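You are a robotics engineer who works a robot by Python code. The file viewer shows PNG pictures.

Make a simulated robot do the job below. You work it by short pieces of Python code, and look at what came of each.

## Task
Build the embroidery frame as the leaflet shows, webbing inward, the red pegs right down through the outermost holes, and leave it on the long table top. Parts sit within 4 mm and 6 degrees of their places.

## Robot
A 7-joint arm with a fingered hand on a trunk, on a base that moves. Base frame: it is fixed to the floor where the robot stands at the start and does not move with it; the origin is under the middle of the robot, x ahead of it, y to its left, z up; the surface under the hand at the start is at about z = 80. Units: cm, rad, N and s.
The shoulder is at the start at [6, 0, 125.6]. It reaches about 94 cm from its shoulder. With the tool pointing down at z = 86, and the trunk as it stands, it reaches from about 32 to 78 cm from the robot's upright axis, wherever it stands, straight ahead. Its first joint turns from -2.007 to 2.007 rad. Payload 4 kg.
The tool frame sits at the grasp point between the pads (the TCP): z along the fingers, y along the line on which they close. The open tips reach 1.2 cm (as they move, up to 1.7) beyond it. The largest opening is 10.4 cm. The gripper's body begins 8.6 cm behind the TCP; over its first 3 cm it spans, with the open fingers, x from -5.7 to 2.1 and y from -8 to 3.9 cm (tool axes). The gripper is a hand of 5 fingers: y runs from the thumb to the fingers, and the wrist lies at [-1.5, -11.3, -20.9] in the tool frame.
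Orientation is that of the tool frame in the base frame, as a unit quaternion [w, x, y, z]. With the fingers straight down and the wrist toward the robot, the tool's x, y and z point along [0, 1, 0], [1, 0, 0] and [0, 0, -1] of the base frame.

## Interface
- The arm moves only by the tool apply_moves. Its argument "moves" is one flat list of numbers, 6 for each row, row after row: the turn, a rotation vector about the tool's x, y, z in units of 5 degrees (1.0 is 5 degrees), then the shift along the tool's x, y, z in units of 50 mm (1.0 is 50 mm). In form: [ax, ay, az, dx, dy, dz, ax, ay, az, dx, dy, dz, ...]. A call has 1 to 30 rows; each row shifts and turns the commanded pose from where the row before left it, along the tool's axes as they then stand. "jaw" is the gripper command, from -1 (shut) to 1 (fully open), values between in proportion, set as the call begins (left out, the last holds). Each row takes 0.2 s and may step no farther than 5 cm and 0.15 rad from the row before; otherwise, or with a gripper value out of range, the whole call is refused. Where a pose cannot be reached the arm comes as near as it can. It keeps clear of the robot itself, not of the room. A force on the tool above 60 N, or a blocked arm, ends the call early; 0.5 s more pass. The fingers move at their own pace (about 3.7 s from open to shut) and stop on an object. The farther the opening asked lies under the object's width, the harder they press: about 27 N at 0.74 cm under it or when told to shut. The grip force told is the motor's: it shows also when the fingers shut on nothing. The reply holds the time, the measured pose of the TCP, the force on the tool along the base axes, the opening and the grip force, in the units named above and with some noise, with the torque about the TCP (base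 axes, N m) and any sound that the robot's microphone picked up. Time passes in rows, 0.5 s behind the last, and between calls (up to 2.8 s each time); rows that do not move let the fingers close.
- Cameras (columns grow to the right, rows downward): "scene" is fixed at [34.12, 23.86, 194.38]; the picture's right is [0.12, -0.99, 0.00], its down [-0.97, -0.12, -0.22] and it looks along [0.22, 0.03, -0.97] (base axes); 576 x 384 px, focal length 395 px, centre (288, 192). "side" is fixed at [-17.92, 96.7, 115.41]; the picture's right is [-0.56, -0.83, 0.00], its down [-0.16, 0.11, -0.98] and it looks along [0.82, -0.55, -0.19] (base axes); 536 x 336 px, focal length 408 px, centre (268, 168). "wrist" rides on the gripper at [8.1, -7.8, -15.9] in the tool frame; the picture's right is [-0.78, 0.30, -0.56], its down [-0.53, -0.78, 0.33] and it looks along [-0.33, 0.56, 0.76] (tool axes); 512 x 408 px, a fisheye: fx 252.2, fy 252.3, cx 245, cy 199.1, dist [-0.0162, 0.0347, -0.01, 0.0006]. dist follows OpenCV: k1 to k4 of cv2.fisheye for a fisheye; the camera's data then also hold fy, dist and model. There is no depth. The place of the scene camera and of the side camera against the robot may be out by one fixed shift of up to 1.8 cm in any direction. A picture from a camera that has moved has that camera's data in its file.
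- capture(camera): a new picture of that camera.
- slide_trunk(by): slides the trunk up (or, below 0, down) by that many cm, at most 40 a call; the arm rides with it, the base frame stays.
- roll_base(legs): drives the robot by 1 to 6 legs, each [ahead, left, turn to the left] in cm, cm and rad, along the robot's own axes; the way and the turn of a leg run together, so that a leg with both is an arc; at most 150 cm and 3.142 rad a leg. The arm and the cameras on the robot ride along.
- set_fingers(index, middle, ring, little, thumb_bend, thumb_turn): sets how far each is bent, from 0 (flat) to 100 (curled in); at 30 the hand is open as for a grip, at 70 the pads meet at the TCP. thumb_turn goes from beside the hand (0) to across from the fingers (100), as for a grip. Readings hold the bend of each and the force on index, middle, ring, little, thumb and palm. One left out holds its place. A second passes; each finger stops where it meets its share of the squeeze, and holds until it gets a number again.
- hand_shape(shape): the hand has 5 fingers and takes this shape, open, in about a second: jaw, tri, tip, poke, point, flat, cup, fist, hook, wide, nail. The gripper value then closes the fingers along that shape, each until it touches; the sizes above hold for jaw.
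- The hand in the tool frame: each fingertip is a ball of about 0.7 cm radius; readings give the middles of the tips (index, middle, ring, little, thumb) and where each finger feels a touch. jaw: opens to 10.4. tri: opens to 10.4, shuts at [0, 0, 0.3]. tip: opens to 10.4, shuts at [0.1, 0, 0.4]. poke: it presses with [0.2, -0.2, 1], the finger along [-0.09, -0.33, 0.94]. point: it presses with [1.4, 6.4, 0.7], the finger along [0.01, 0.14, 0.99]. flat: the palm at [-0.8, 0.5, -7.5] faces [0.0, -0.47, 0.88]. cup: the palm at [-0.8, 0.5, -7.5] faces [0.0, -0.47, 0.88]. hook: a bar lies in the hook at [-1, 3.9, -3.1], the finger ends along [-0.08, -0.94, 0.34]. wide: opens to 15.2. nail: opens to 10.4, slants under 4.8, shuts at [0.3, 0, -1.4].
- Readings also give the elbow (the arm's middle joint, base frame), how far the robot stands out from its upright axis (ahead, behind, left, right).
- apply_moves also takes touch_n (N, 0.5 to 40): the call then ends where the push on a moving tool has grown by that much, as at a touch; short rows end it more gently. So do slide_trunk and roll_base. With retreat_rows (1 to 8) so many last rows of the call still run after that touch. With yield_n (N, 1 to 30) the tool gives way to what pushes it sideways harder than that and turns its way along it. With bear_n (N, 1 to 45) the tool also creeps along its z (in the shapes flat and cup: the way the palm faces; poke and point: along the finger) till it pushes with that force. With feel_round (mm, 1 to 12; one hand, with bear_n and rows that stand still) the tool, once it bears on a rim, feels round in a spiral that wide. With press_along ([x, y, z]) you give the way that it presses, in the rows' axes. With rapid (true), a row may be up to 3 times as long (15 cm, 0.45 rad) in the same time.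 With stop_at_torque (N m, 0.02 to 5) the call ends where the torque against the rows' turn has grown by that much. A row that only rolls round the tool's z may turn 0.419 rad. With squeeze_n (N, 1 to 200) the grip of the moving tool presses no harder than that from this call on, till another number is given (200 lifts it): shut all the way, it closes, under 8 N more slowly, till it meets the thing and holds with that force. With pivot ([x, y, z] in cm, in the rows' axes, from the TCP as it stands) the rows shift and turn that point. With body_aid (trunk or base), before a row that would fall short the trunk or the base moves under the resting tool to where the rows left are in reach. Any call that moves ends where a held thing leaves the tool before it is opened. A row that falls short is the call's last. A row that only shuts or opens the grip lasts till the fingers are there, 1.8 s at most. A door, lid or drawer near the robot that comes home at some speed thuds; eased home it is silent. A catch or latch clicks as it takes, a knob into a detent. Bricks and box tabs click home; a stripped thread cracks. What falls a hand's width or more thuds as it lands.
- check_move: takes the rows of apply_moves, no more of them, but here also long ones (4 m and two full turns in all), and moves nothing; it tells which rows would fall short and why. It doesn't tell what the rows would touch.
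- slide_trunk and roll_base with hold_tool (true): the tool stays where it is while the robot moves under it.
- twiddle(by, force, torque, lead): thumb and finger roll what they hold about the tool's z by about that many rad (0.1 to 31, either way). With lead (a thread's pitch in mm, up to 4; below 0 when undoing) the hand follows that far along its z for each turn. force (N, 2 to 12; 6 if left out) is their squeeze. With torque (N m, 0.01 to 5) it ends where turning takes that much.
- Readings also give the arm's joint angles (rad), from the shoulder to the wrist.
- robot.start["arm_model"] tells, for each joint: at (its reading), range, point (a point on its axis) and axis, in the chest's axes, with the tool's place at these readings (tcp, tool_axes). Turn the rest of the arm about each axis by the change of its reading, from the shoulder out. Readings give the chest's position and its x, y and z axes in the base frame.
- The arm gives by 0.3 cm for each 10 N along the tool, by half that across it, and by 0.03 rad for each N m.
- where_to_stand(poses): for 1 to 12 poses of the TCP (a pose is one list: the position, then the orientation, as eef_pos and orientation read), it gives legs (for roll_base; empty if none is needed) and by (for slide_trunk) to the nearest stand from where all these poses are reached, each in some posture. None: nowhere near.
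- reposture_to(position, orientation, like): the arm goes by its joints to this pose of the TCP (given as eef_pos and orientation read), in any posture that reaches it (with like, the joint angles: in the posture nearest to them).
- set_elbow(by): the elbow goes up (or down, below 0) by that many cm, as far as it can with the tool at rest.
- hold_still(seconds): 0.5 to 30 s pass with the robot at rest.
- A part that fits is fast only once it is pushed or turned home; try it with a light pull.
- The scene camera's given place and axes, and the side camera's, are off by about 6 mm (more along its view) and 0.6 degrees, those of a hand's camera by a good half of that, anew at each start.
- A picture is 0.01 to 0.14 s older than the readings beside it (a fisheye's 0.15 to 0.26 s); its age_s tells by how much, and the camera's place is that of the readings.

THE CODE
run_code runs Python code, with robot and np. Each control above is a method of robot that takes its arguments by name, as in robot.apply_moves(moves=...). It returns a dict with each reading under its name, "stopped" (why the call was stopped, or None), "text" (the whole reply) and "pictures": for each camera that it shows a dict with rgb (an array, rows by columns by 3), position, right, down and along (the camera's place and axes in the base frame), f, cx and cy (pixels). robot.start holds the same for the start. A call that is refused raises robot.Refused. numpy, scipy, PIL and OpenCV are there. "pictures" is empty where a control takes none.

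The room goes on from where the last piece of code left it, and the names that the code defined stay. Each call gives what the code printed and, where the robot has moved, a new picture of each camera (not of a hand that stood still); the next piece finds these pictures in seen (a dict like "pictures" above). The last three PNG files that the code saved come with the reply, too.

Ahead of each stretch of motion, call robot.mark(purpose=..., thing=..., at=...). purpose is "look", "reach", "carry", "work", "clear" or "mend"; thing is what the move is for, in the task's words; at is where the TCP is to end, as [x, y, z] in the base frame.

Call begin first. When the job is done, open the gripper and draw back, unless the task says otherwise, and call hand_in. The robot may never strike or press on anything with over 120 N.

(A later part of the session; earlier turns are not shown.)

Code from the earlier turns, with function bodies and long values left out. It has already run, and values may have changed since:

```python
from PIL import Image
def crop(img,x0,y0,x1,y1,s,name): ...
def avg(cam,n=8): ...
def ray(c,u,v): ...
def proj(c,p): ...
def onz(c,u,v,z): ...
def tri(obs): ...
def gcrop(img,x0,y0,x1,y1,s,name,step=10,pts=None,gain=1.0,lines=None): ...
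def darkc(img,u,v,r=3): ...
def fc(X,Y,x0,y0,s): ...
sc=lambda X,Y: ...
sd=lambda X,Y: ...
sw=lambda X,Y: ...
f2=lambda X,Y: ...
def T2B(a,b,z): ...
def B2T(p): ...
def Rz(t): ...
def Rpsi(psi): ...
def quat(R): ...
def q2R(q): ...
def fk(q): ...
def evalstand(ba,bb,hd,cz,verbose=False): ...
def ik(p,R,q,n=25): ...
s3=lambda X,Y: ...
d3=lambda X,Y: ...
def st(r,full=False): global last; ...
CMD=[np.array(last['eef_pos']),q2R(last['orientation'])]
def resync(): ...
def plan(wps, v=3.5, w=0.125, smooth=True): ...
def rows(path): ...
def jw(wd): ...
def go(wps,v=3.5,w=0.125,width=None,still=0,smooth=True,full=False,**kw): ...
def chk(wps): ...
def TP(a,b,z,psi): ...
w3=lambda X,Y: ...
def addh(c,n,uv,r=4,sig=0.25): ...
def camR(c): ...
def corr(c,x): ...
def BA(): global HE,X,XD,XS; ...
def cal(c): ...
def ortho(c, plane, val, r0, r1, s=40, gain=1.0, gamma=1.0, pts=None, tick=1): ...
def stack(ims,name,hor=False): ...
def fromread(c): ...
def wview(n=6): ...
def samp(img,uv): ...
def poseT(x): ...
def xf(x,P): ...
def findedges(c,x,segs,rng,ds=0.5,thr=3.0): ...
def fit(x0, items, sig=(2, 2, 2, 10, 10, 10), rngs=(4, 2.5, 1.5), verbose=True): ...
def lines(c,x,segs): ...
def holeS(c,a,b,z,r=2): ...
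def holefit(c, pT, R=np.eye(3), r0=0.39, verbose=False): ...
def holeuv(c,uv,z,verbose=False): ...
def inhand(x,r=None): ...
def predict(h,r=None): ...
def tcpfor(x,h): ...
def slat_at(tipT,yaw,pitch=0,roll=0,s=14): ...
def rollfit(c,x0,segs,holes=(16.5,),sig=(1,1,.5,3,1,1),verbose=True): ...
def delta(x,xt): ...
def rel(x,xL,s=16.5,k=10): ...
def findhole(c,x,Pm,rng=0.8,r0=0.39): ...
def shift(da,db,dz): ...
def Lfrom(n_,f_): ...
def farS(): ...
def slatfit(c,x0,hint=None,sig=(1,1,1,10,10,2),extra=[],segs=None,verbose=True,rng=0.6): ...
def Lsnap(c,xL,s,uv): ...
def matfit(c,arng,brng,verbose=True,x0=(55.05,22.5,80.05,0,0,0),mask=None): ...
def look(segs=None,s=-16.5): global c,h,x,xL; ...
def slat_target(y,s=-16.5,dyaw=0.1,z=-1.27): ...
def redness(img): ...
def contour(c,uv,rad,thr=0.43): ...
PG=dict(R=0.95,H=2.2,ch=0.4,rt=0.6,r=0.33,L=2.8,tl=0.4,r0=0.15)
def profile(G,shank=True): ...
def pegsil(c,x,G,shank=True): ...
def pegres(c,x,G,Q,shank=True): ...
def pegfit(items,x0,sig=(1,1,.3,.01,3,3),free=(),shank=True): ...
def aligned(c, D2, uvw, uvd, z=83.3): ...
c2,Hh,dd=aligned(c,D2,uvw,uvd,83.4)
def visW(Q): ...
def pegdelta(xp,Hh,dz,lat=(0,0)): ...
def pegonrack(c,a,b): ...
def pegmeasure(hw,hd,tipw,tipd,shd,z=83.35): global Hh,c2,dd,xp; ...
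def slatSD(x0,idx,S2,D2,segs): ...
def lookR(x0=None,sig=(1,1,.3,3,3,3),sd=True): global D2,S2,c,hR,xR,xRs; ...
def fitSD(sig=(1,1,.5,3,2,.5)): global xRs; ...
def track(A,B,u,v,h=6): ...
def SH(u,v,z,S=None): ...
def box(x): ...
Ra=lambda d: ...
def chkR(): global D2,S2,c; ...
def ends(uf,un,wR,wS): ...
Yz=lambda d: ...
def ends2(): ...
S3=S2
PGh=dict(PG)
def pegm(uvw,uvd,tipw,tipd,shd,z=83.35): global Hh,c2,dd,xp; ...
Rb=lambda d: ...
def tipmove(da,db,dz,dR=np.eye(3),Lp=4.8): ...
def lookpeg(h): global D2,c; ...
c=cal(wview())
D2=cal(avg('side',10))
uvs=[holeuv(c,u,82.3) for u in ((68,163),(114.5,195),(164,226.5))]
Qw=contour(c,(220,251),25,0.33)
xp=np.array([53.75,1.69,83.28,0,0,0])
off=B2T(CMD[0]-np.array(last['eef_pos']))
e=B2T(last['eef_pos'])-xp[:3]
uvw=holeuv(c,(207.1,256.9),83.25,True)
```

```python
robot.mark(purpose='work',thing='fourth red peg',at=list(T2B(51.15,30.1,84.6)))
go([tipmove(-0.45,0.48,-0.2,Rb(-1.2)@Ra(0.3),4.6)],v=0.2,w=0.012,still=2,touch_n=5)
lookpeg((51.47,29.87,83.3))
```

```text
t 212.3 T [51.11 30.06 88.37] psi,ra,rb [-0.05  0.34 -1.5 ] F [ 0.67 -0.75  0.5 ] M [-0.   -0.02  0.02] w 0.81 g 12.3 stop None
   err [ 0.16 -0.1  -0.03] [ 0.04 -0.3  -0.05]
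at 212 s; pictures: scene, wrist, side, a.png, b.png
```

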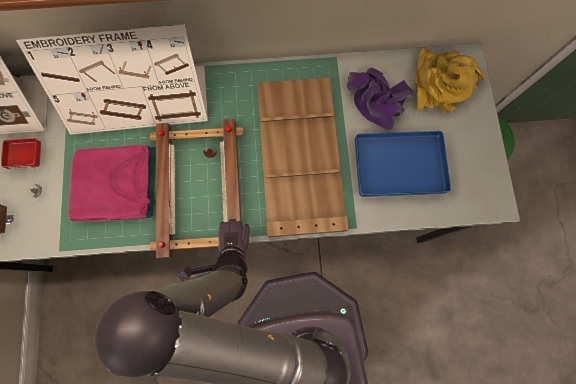

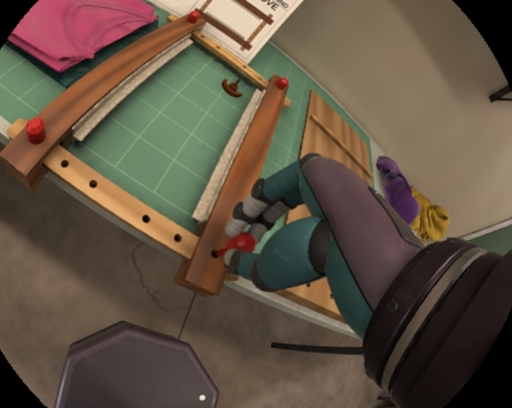

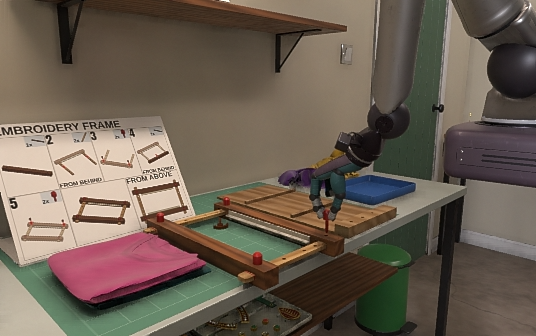

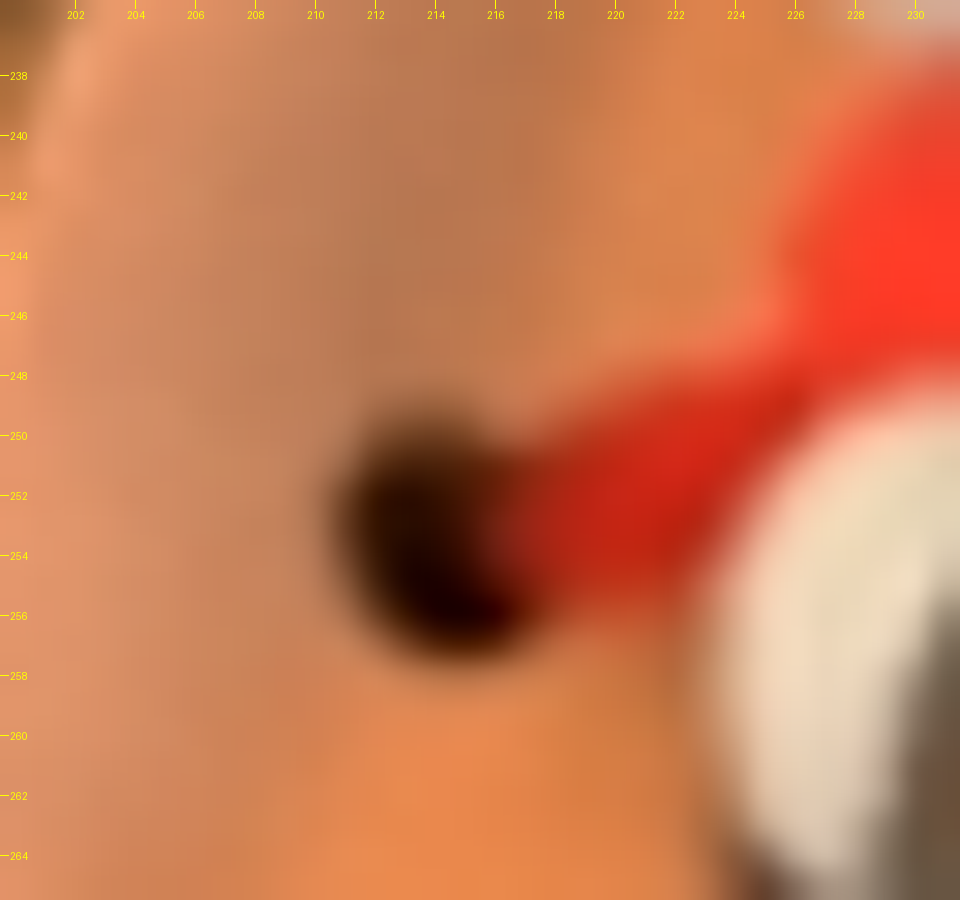

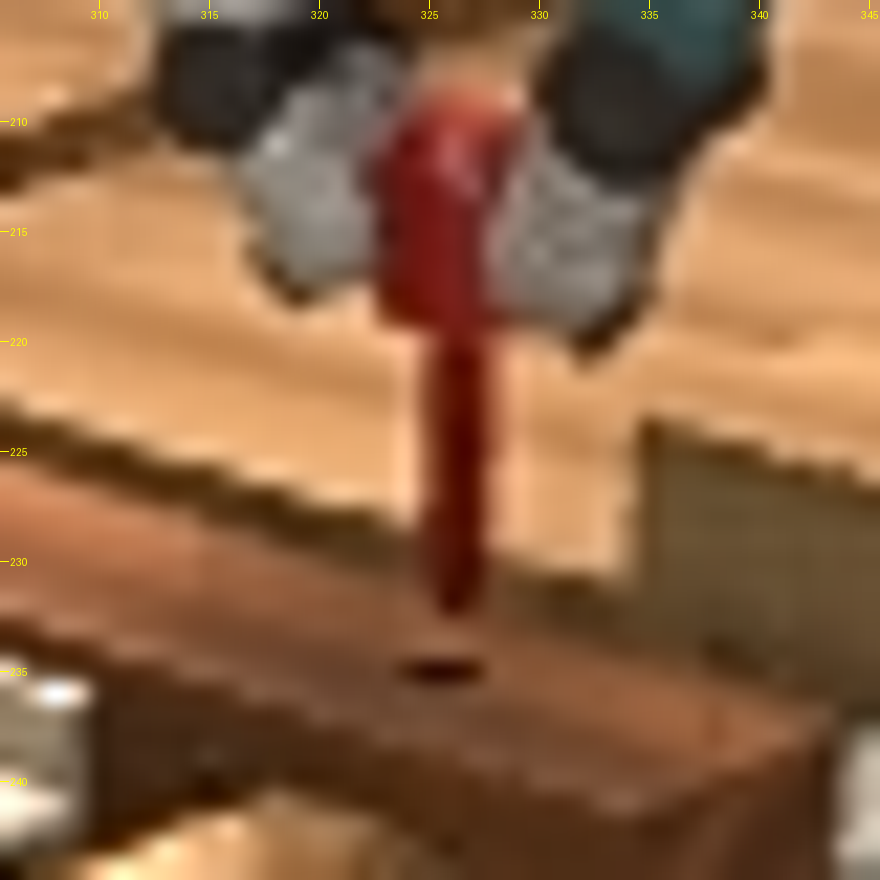

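```python
go([shift(0.05,0.08,-0.15),shift(0.05,0.08,-1.0),shift(0.05,0.10,-4.1)],v=0.2,still=1,touch_n=7); print(last['touch'],last['finger forces'],last.get('mean force'))
lookpeg((51.47,29.87,83.3)); gcrop(c['rgb'],170,200,280,300,9,'a.png',gain=1.3)
xs=np.r_[Hh,0,0,0]
gcrop(D2['rgb'],305,215,345,250,24,'c.png',gain=1.8,lines=[l for _,l in pegsil(D2,xs,dict(PG,R=.87),False)])
```

```text
t 217.2 T [51.25 30.14 84.71] psi,ra,rb [ 0.04  0.43 -1.43] F [-0.9  -0.43  0.7 ] M [-0.01  0.02 -0.02] w 0.79 g 12.1 stop stopped in row 22: the force on the tool changed by as much as was asked; the commanded pose now lies on the row's line, as far along as the tool got
[[0.55, 0.76, 0.39], [-0.53, 0.97, 0.39], None, None, [-0.08, -0.68, 0.46]] [5.7, 12.2, 0.0, 0.0, 12.7, 0.0] None
at 217 s; pictures: scene, wrist, side, b.png, a.png, c.png
```

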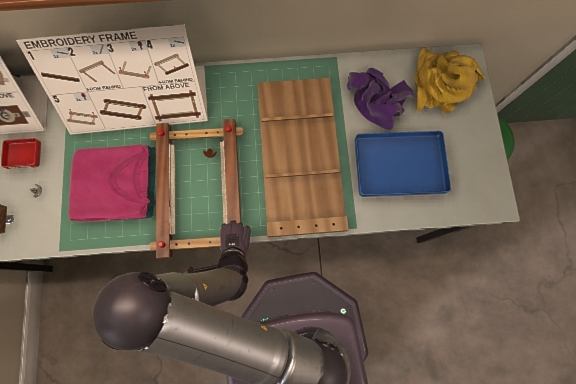

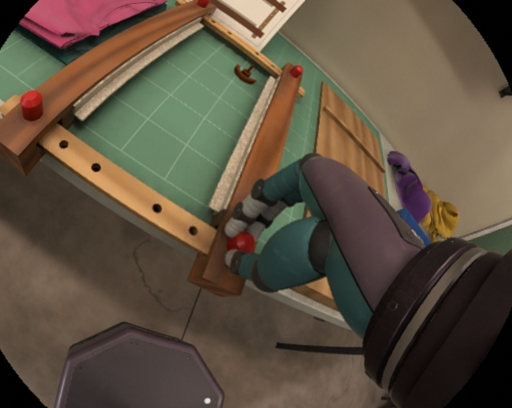

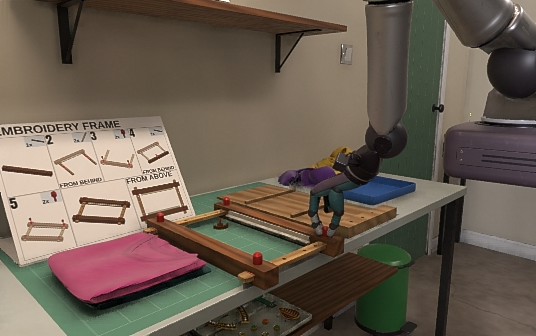

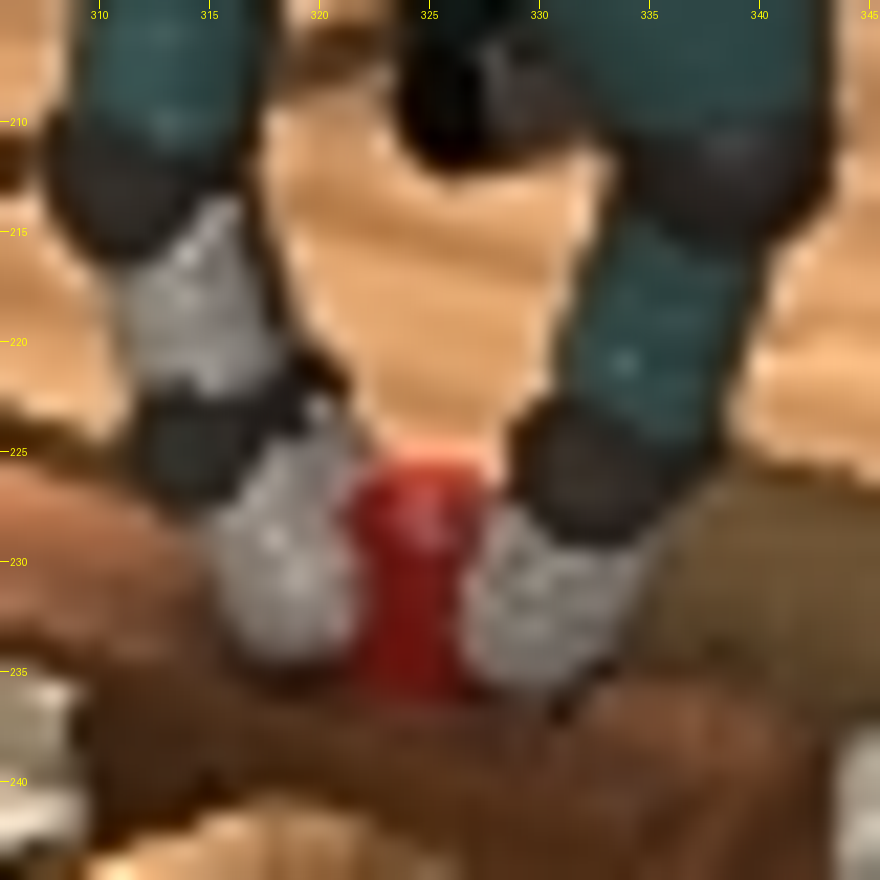

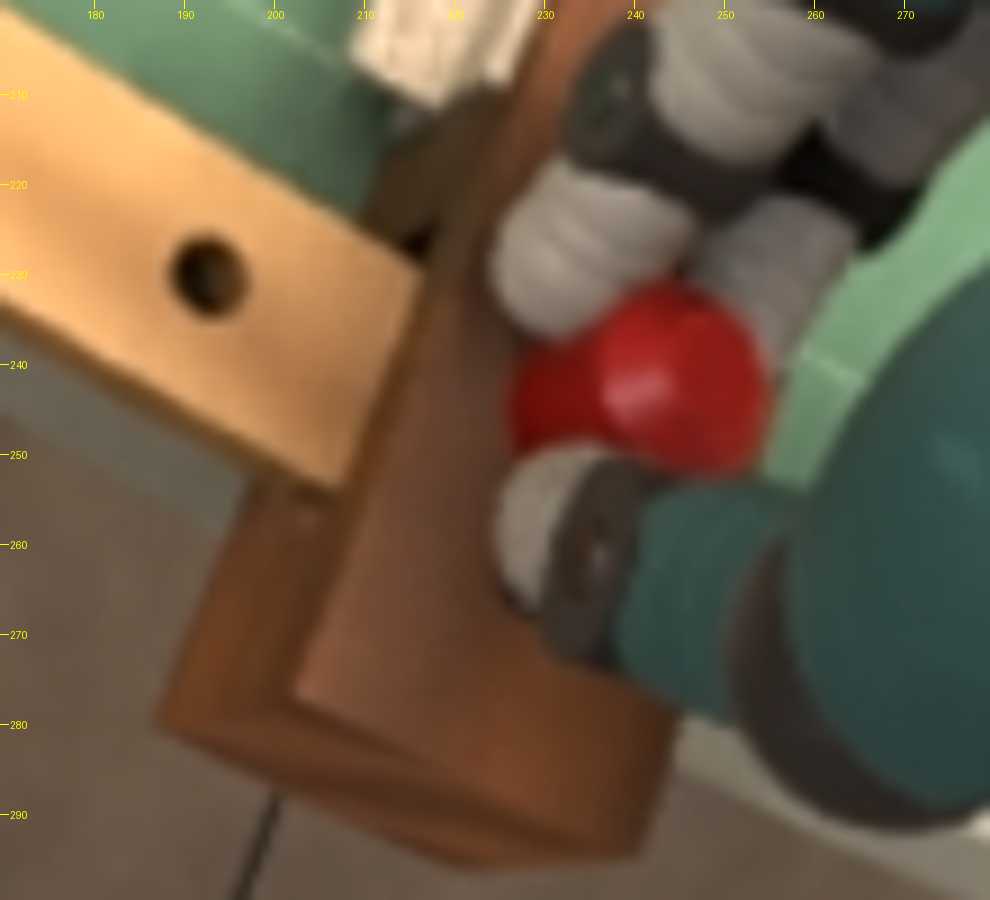

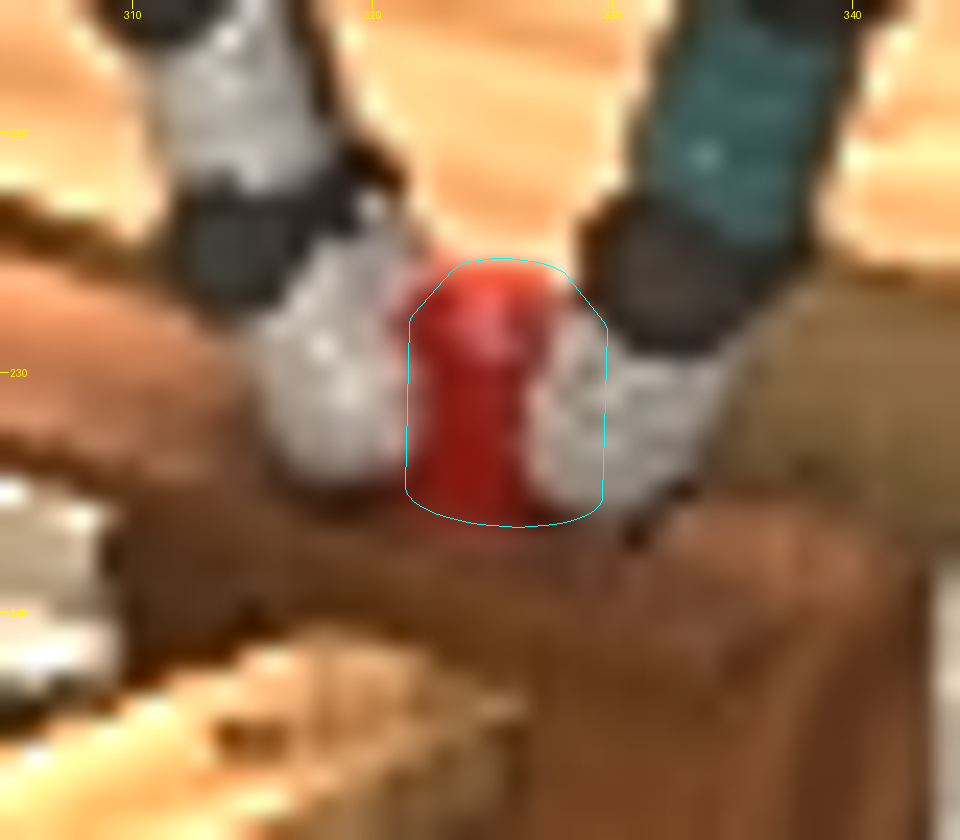

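```python
robot.mark(purpose='clear',thing='fourth red peg',at=list(T2B(51.3,28,99)))
go([shift(0,0,0.2)],still=3,width=3.6)
lookpeg((51.47,29.87,83.3)); gcrop(c['rgb'],170,200,280,300,9,'a.png',gain=1.3)
gcrop(D2['rgb'],305,215,345,250,24,'c.png',gain=1.8,lines=[l for _,l in pegsil(D2,xs,dict(PG,R=.87),False)])
```

```text
t 218.7 T [51.14 30.27 84.91] psi,ra,rb [ 0.04  0.43 -1.43] F [0.37 0.84 0.3 ] M [ 0.02 -0.05  0.05] w 3.61 g 0.1 stop None
   err [-0.11  0.12  0.  ] [-0. -0.  0.]
at 219 s; pictures: scene, wrist, side, b.png, a.png, c.png
```

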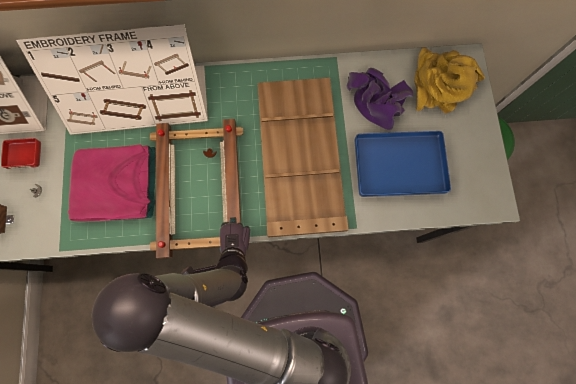

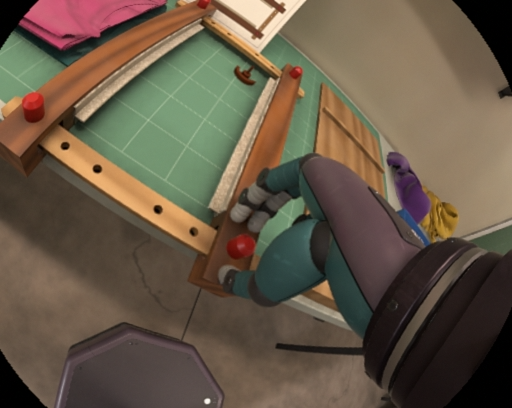

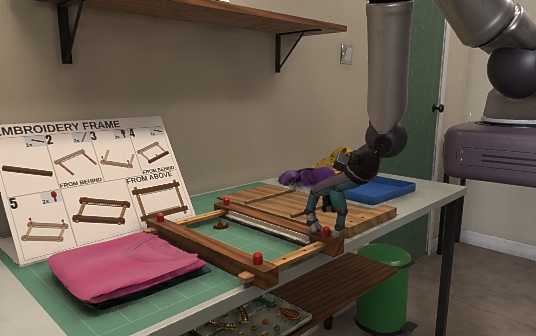

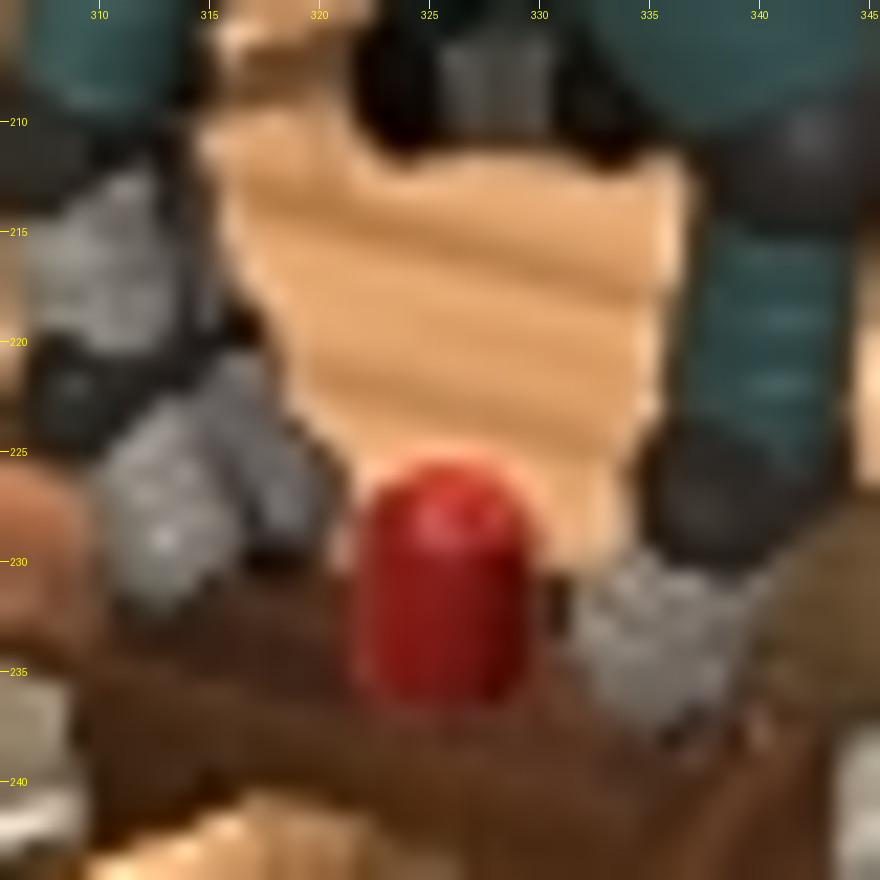

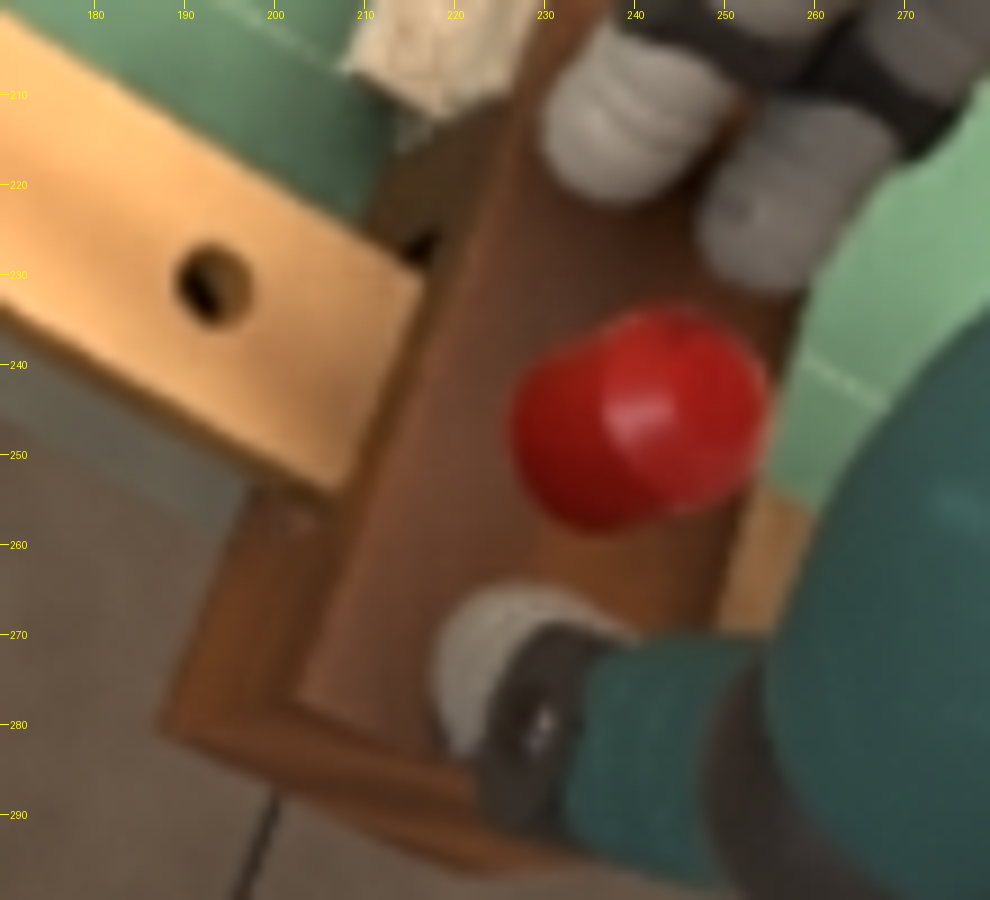

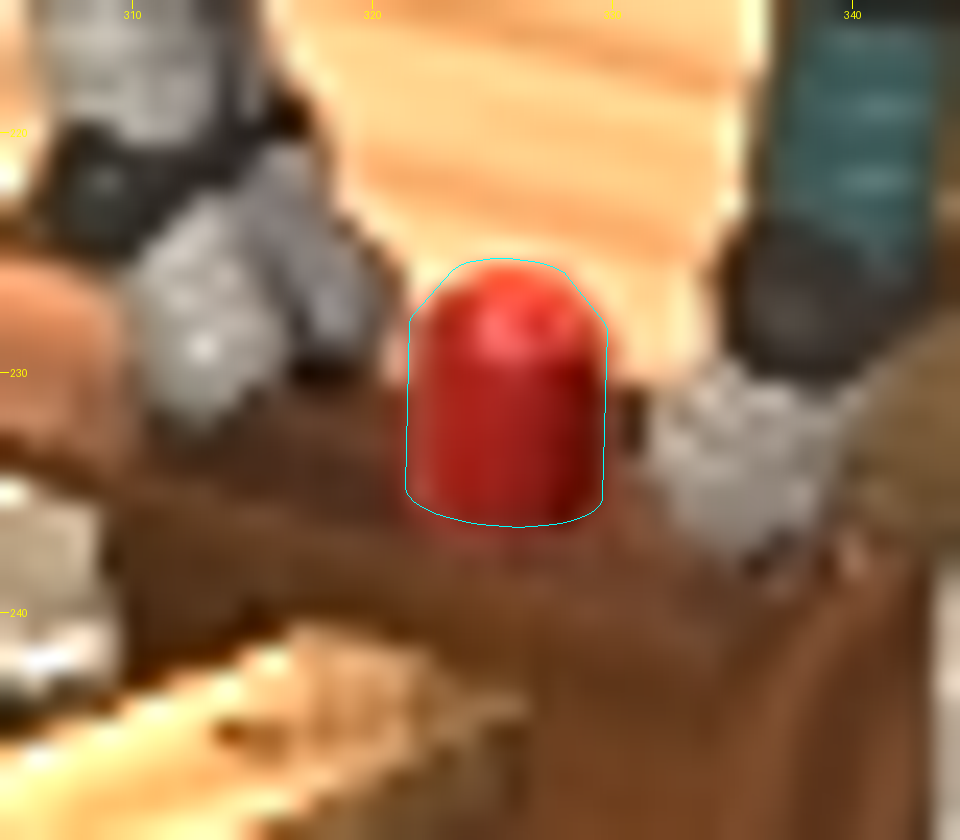

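```python
robot.mark(purpose='clear',thing='embroidery frame',at=list(T2B(53,22,100)))
chk([shift(0.1,0,3.4),TP(53,22,100,0)])
go([shift(0.1,0,3.2)],v=1.1)
go([TP(53,22,100,0)],v=2.5,width=9,still=1)
c=cal(avg('wrist',6)); D2=cal(avg('side',20)); S2=cal(avg('scene',16))
ortho(c,'z',82.1,(44,92),(22,58),24,tick=2).save('a.png')
gcrop(D2['rgb'],135,185,355,300,5,'b.png',gain=1.3)
s0=robot.start['pictures']['scene']['rgb']
stack([Image.fromarray(np.asarray(s0).astype(np.uint8)).crop((0,10,540,280)).resize((1080,540)),Image.fromarray(np.asarray(S2['rgb']).astype(np.uint8)).crop((0,10,540,280)).resize((1080,540))],'c.png')
```

```text
every row is in reach
fingertips at the last pose, as now bent (base frame): [[49.7, 33.5, 99.5], [50.1, 31.7, 99.5], [47.4, 29.5, 105.7], [47.4, 28.3, 106.1], [44.9, 31.6, 99.6]]
t 220.1 T [51.24 30.19 88.05] psi,ra,rb [ 0.04  0.43 -1.43] F [-0.11  1.96  0.3 ] M [0.03 0.03 0.  ] w 3.61 g 0.1 stop None
   err [-0.11  0.04 -0.06] [-0. -0.  0.]
t 222.0 T [52.68 22.13 99.74] psi,ra,rb [-0.12  0.18  0.15] F [-0.12 -0.08  0.1 ] M [ 0.03 -0.04  0.01] w 9.0 g 0.1 stop None
   err [-0.32  0.13 -0.26] [ 0.18  0.15 -0.12]
at 222 s; pictures: scene, wrist, side, a.png, b.png, c.png
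```

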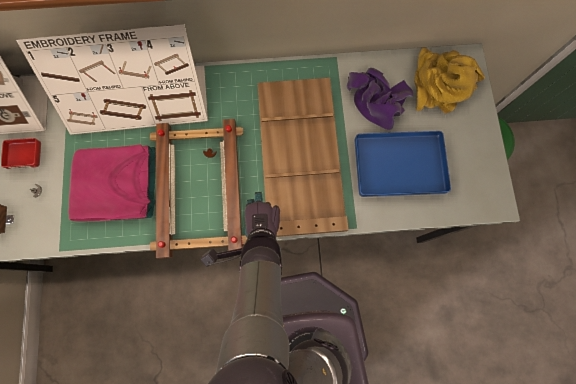

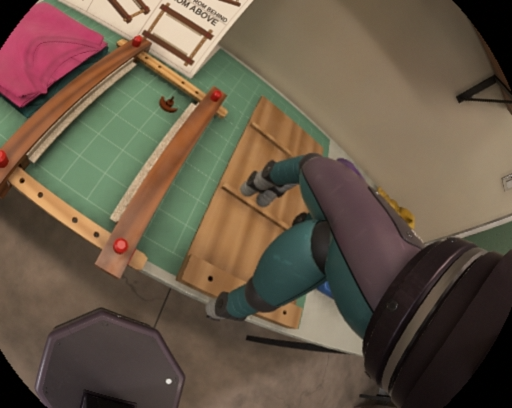

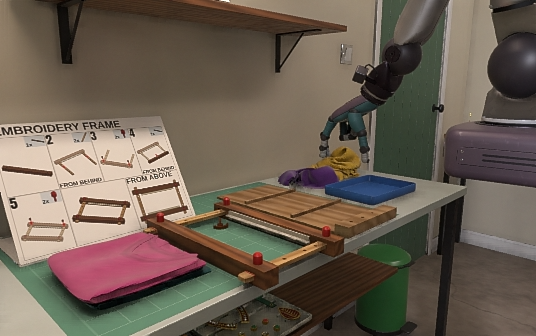

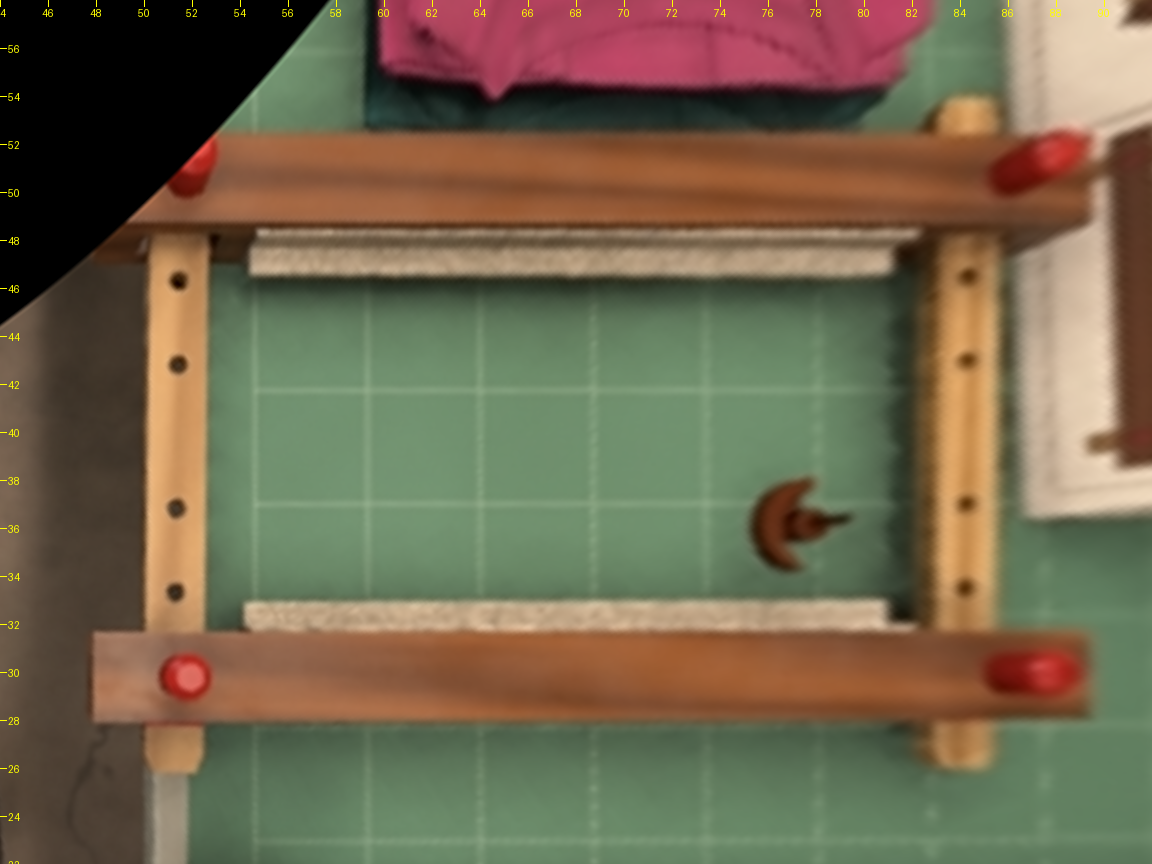

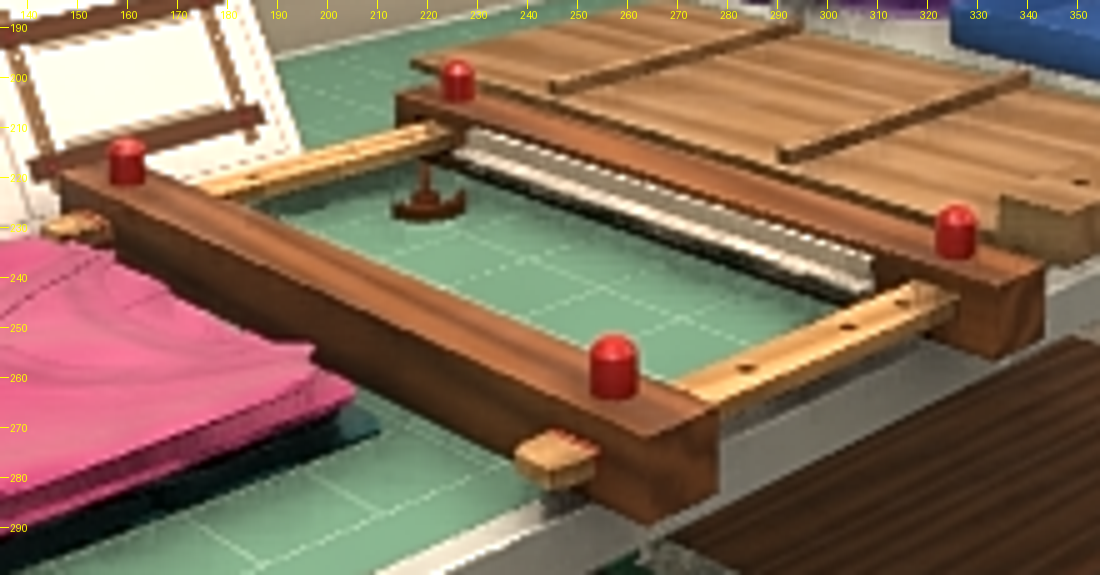

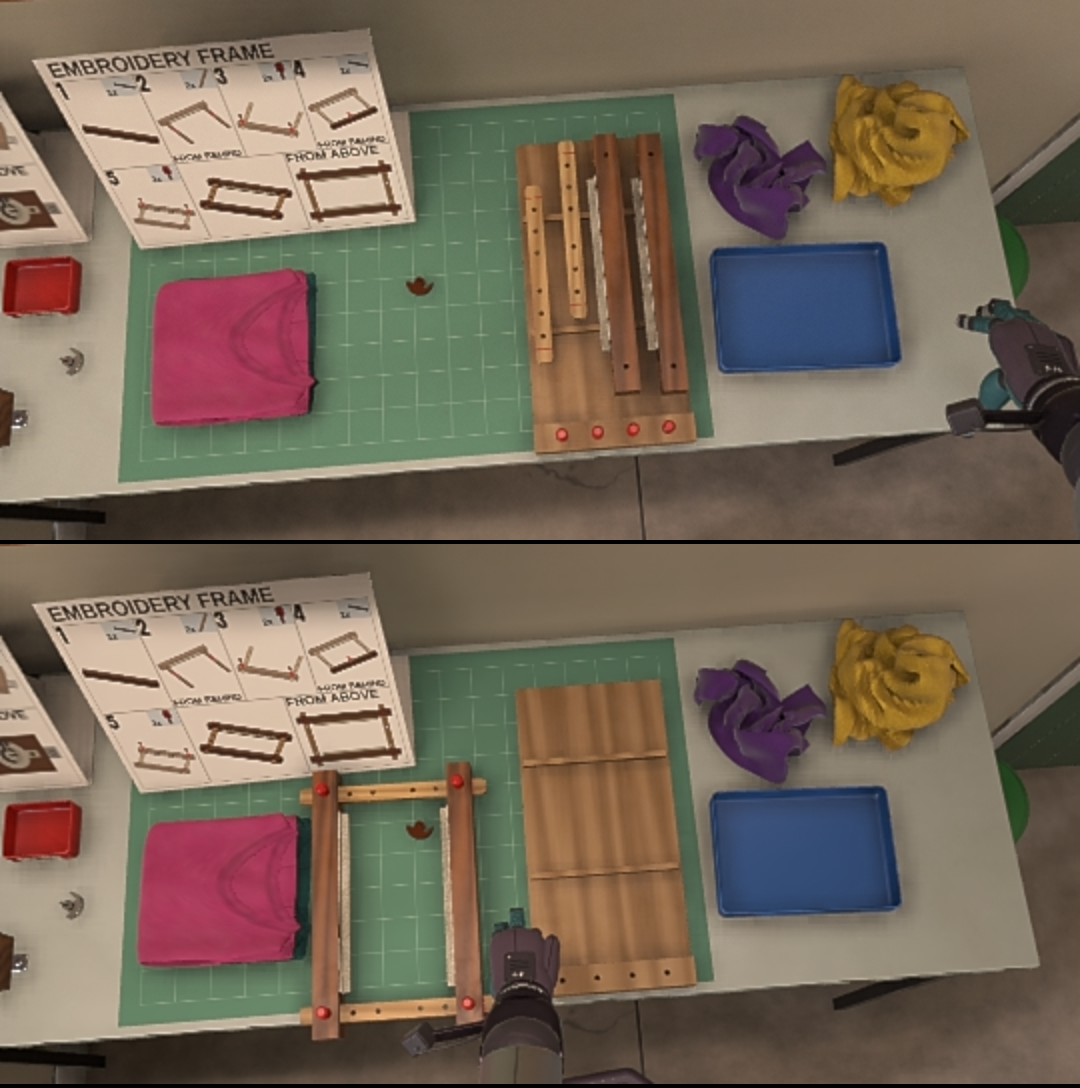

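Request:
hand_in()

```text
Handed in.
```

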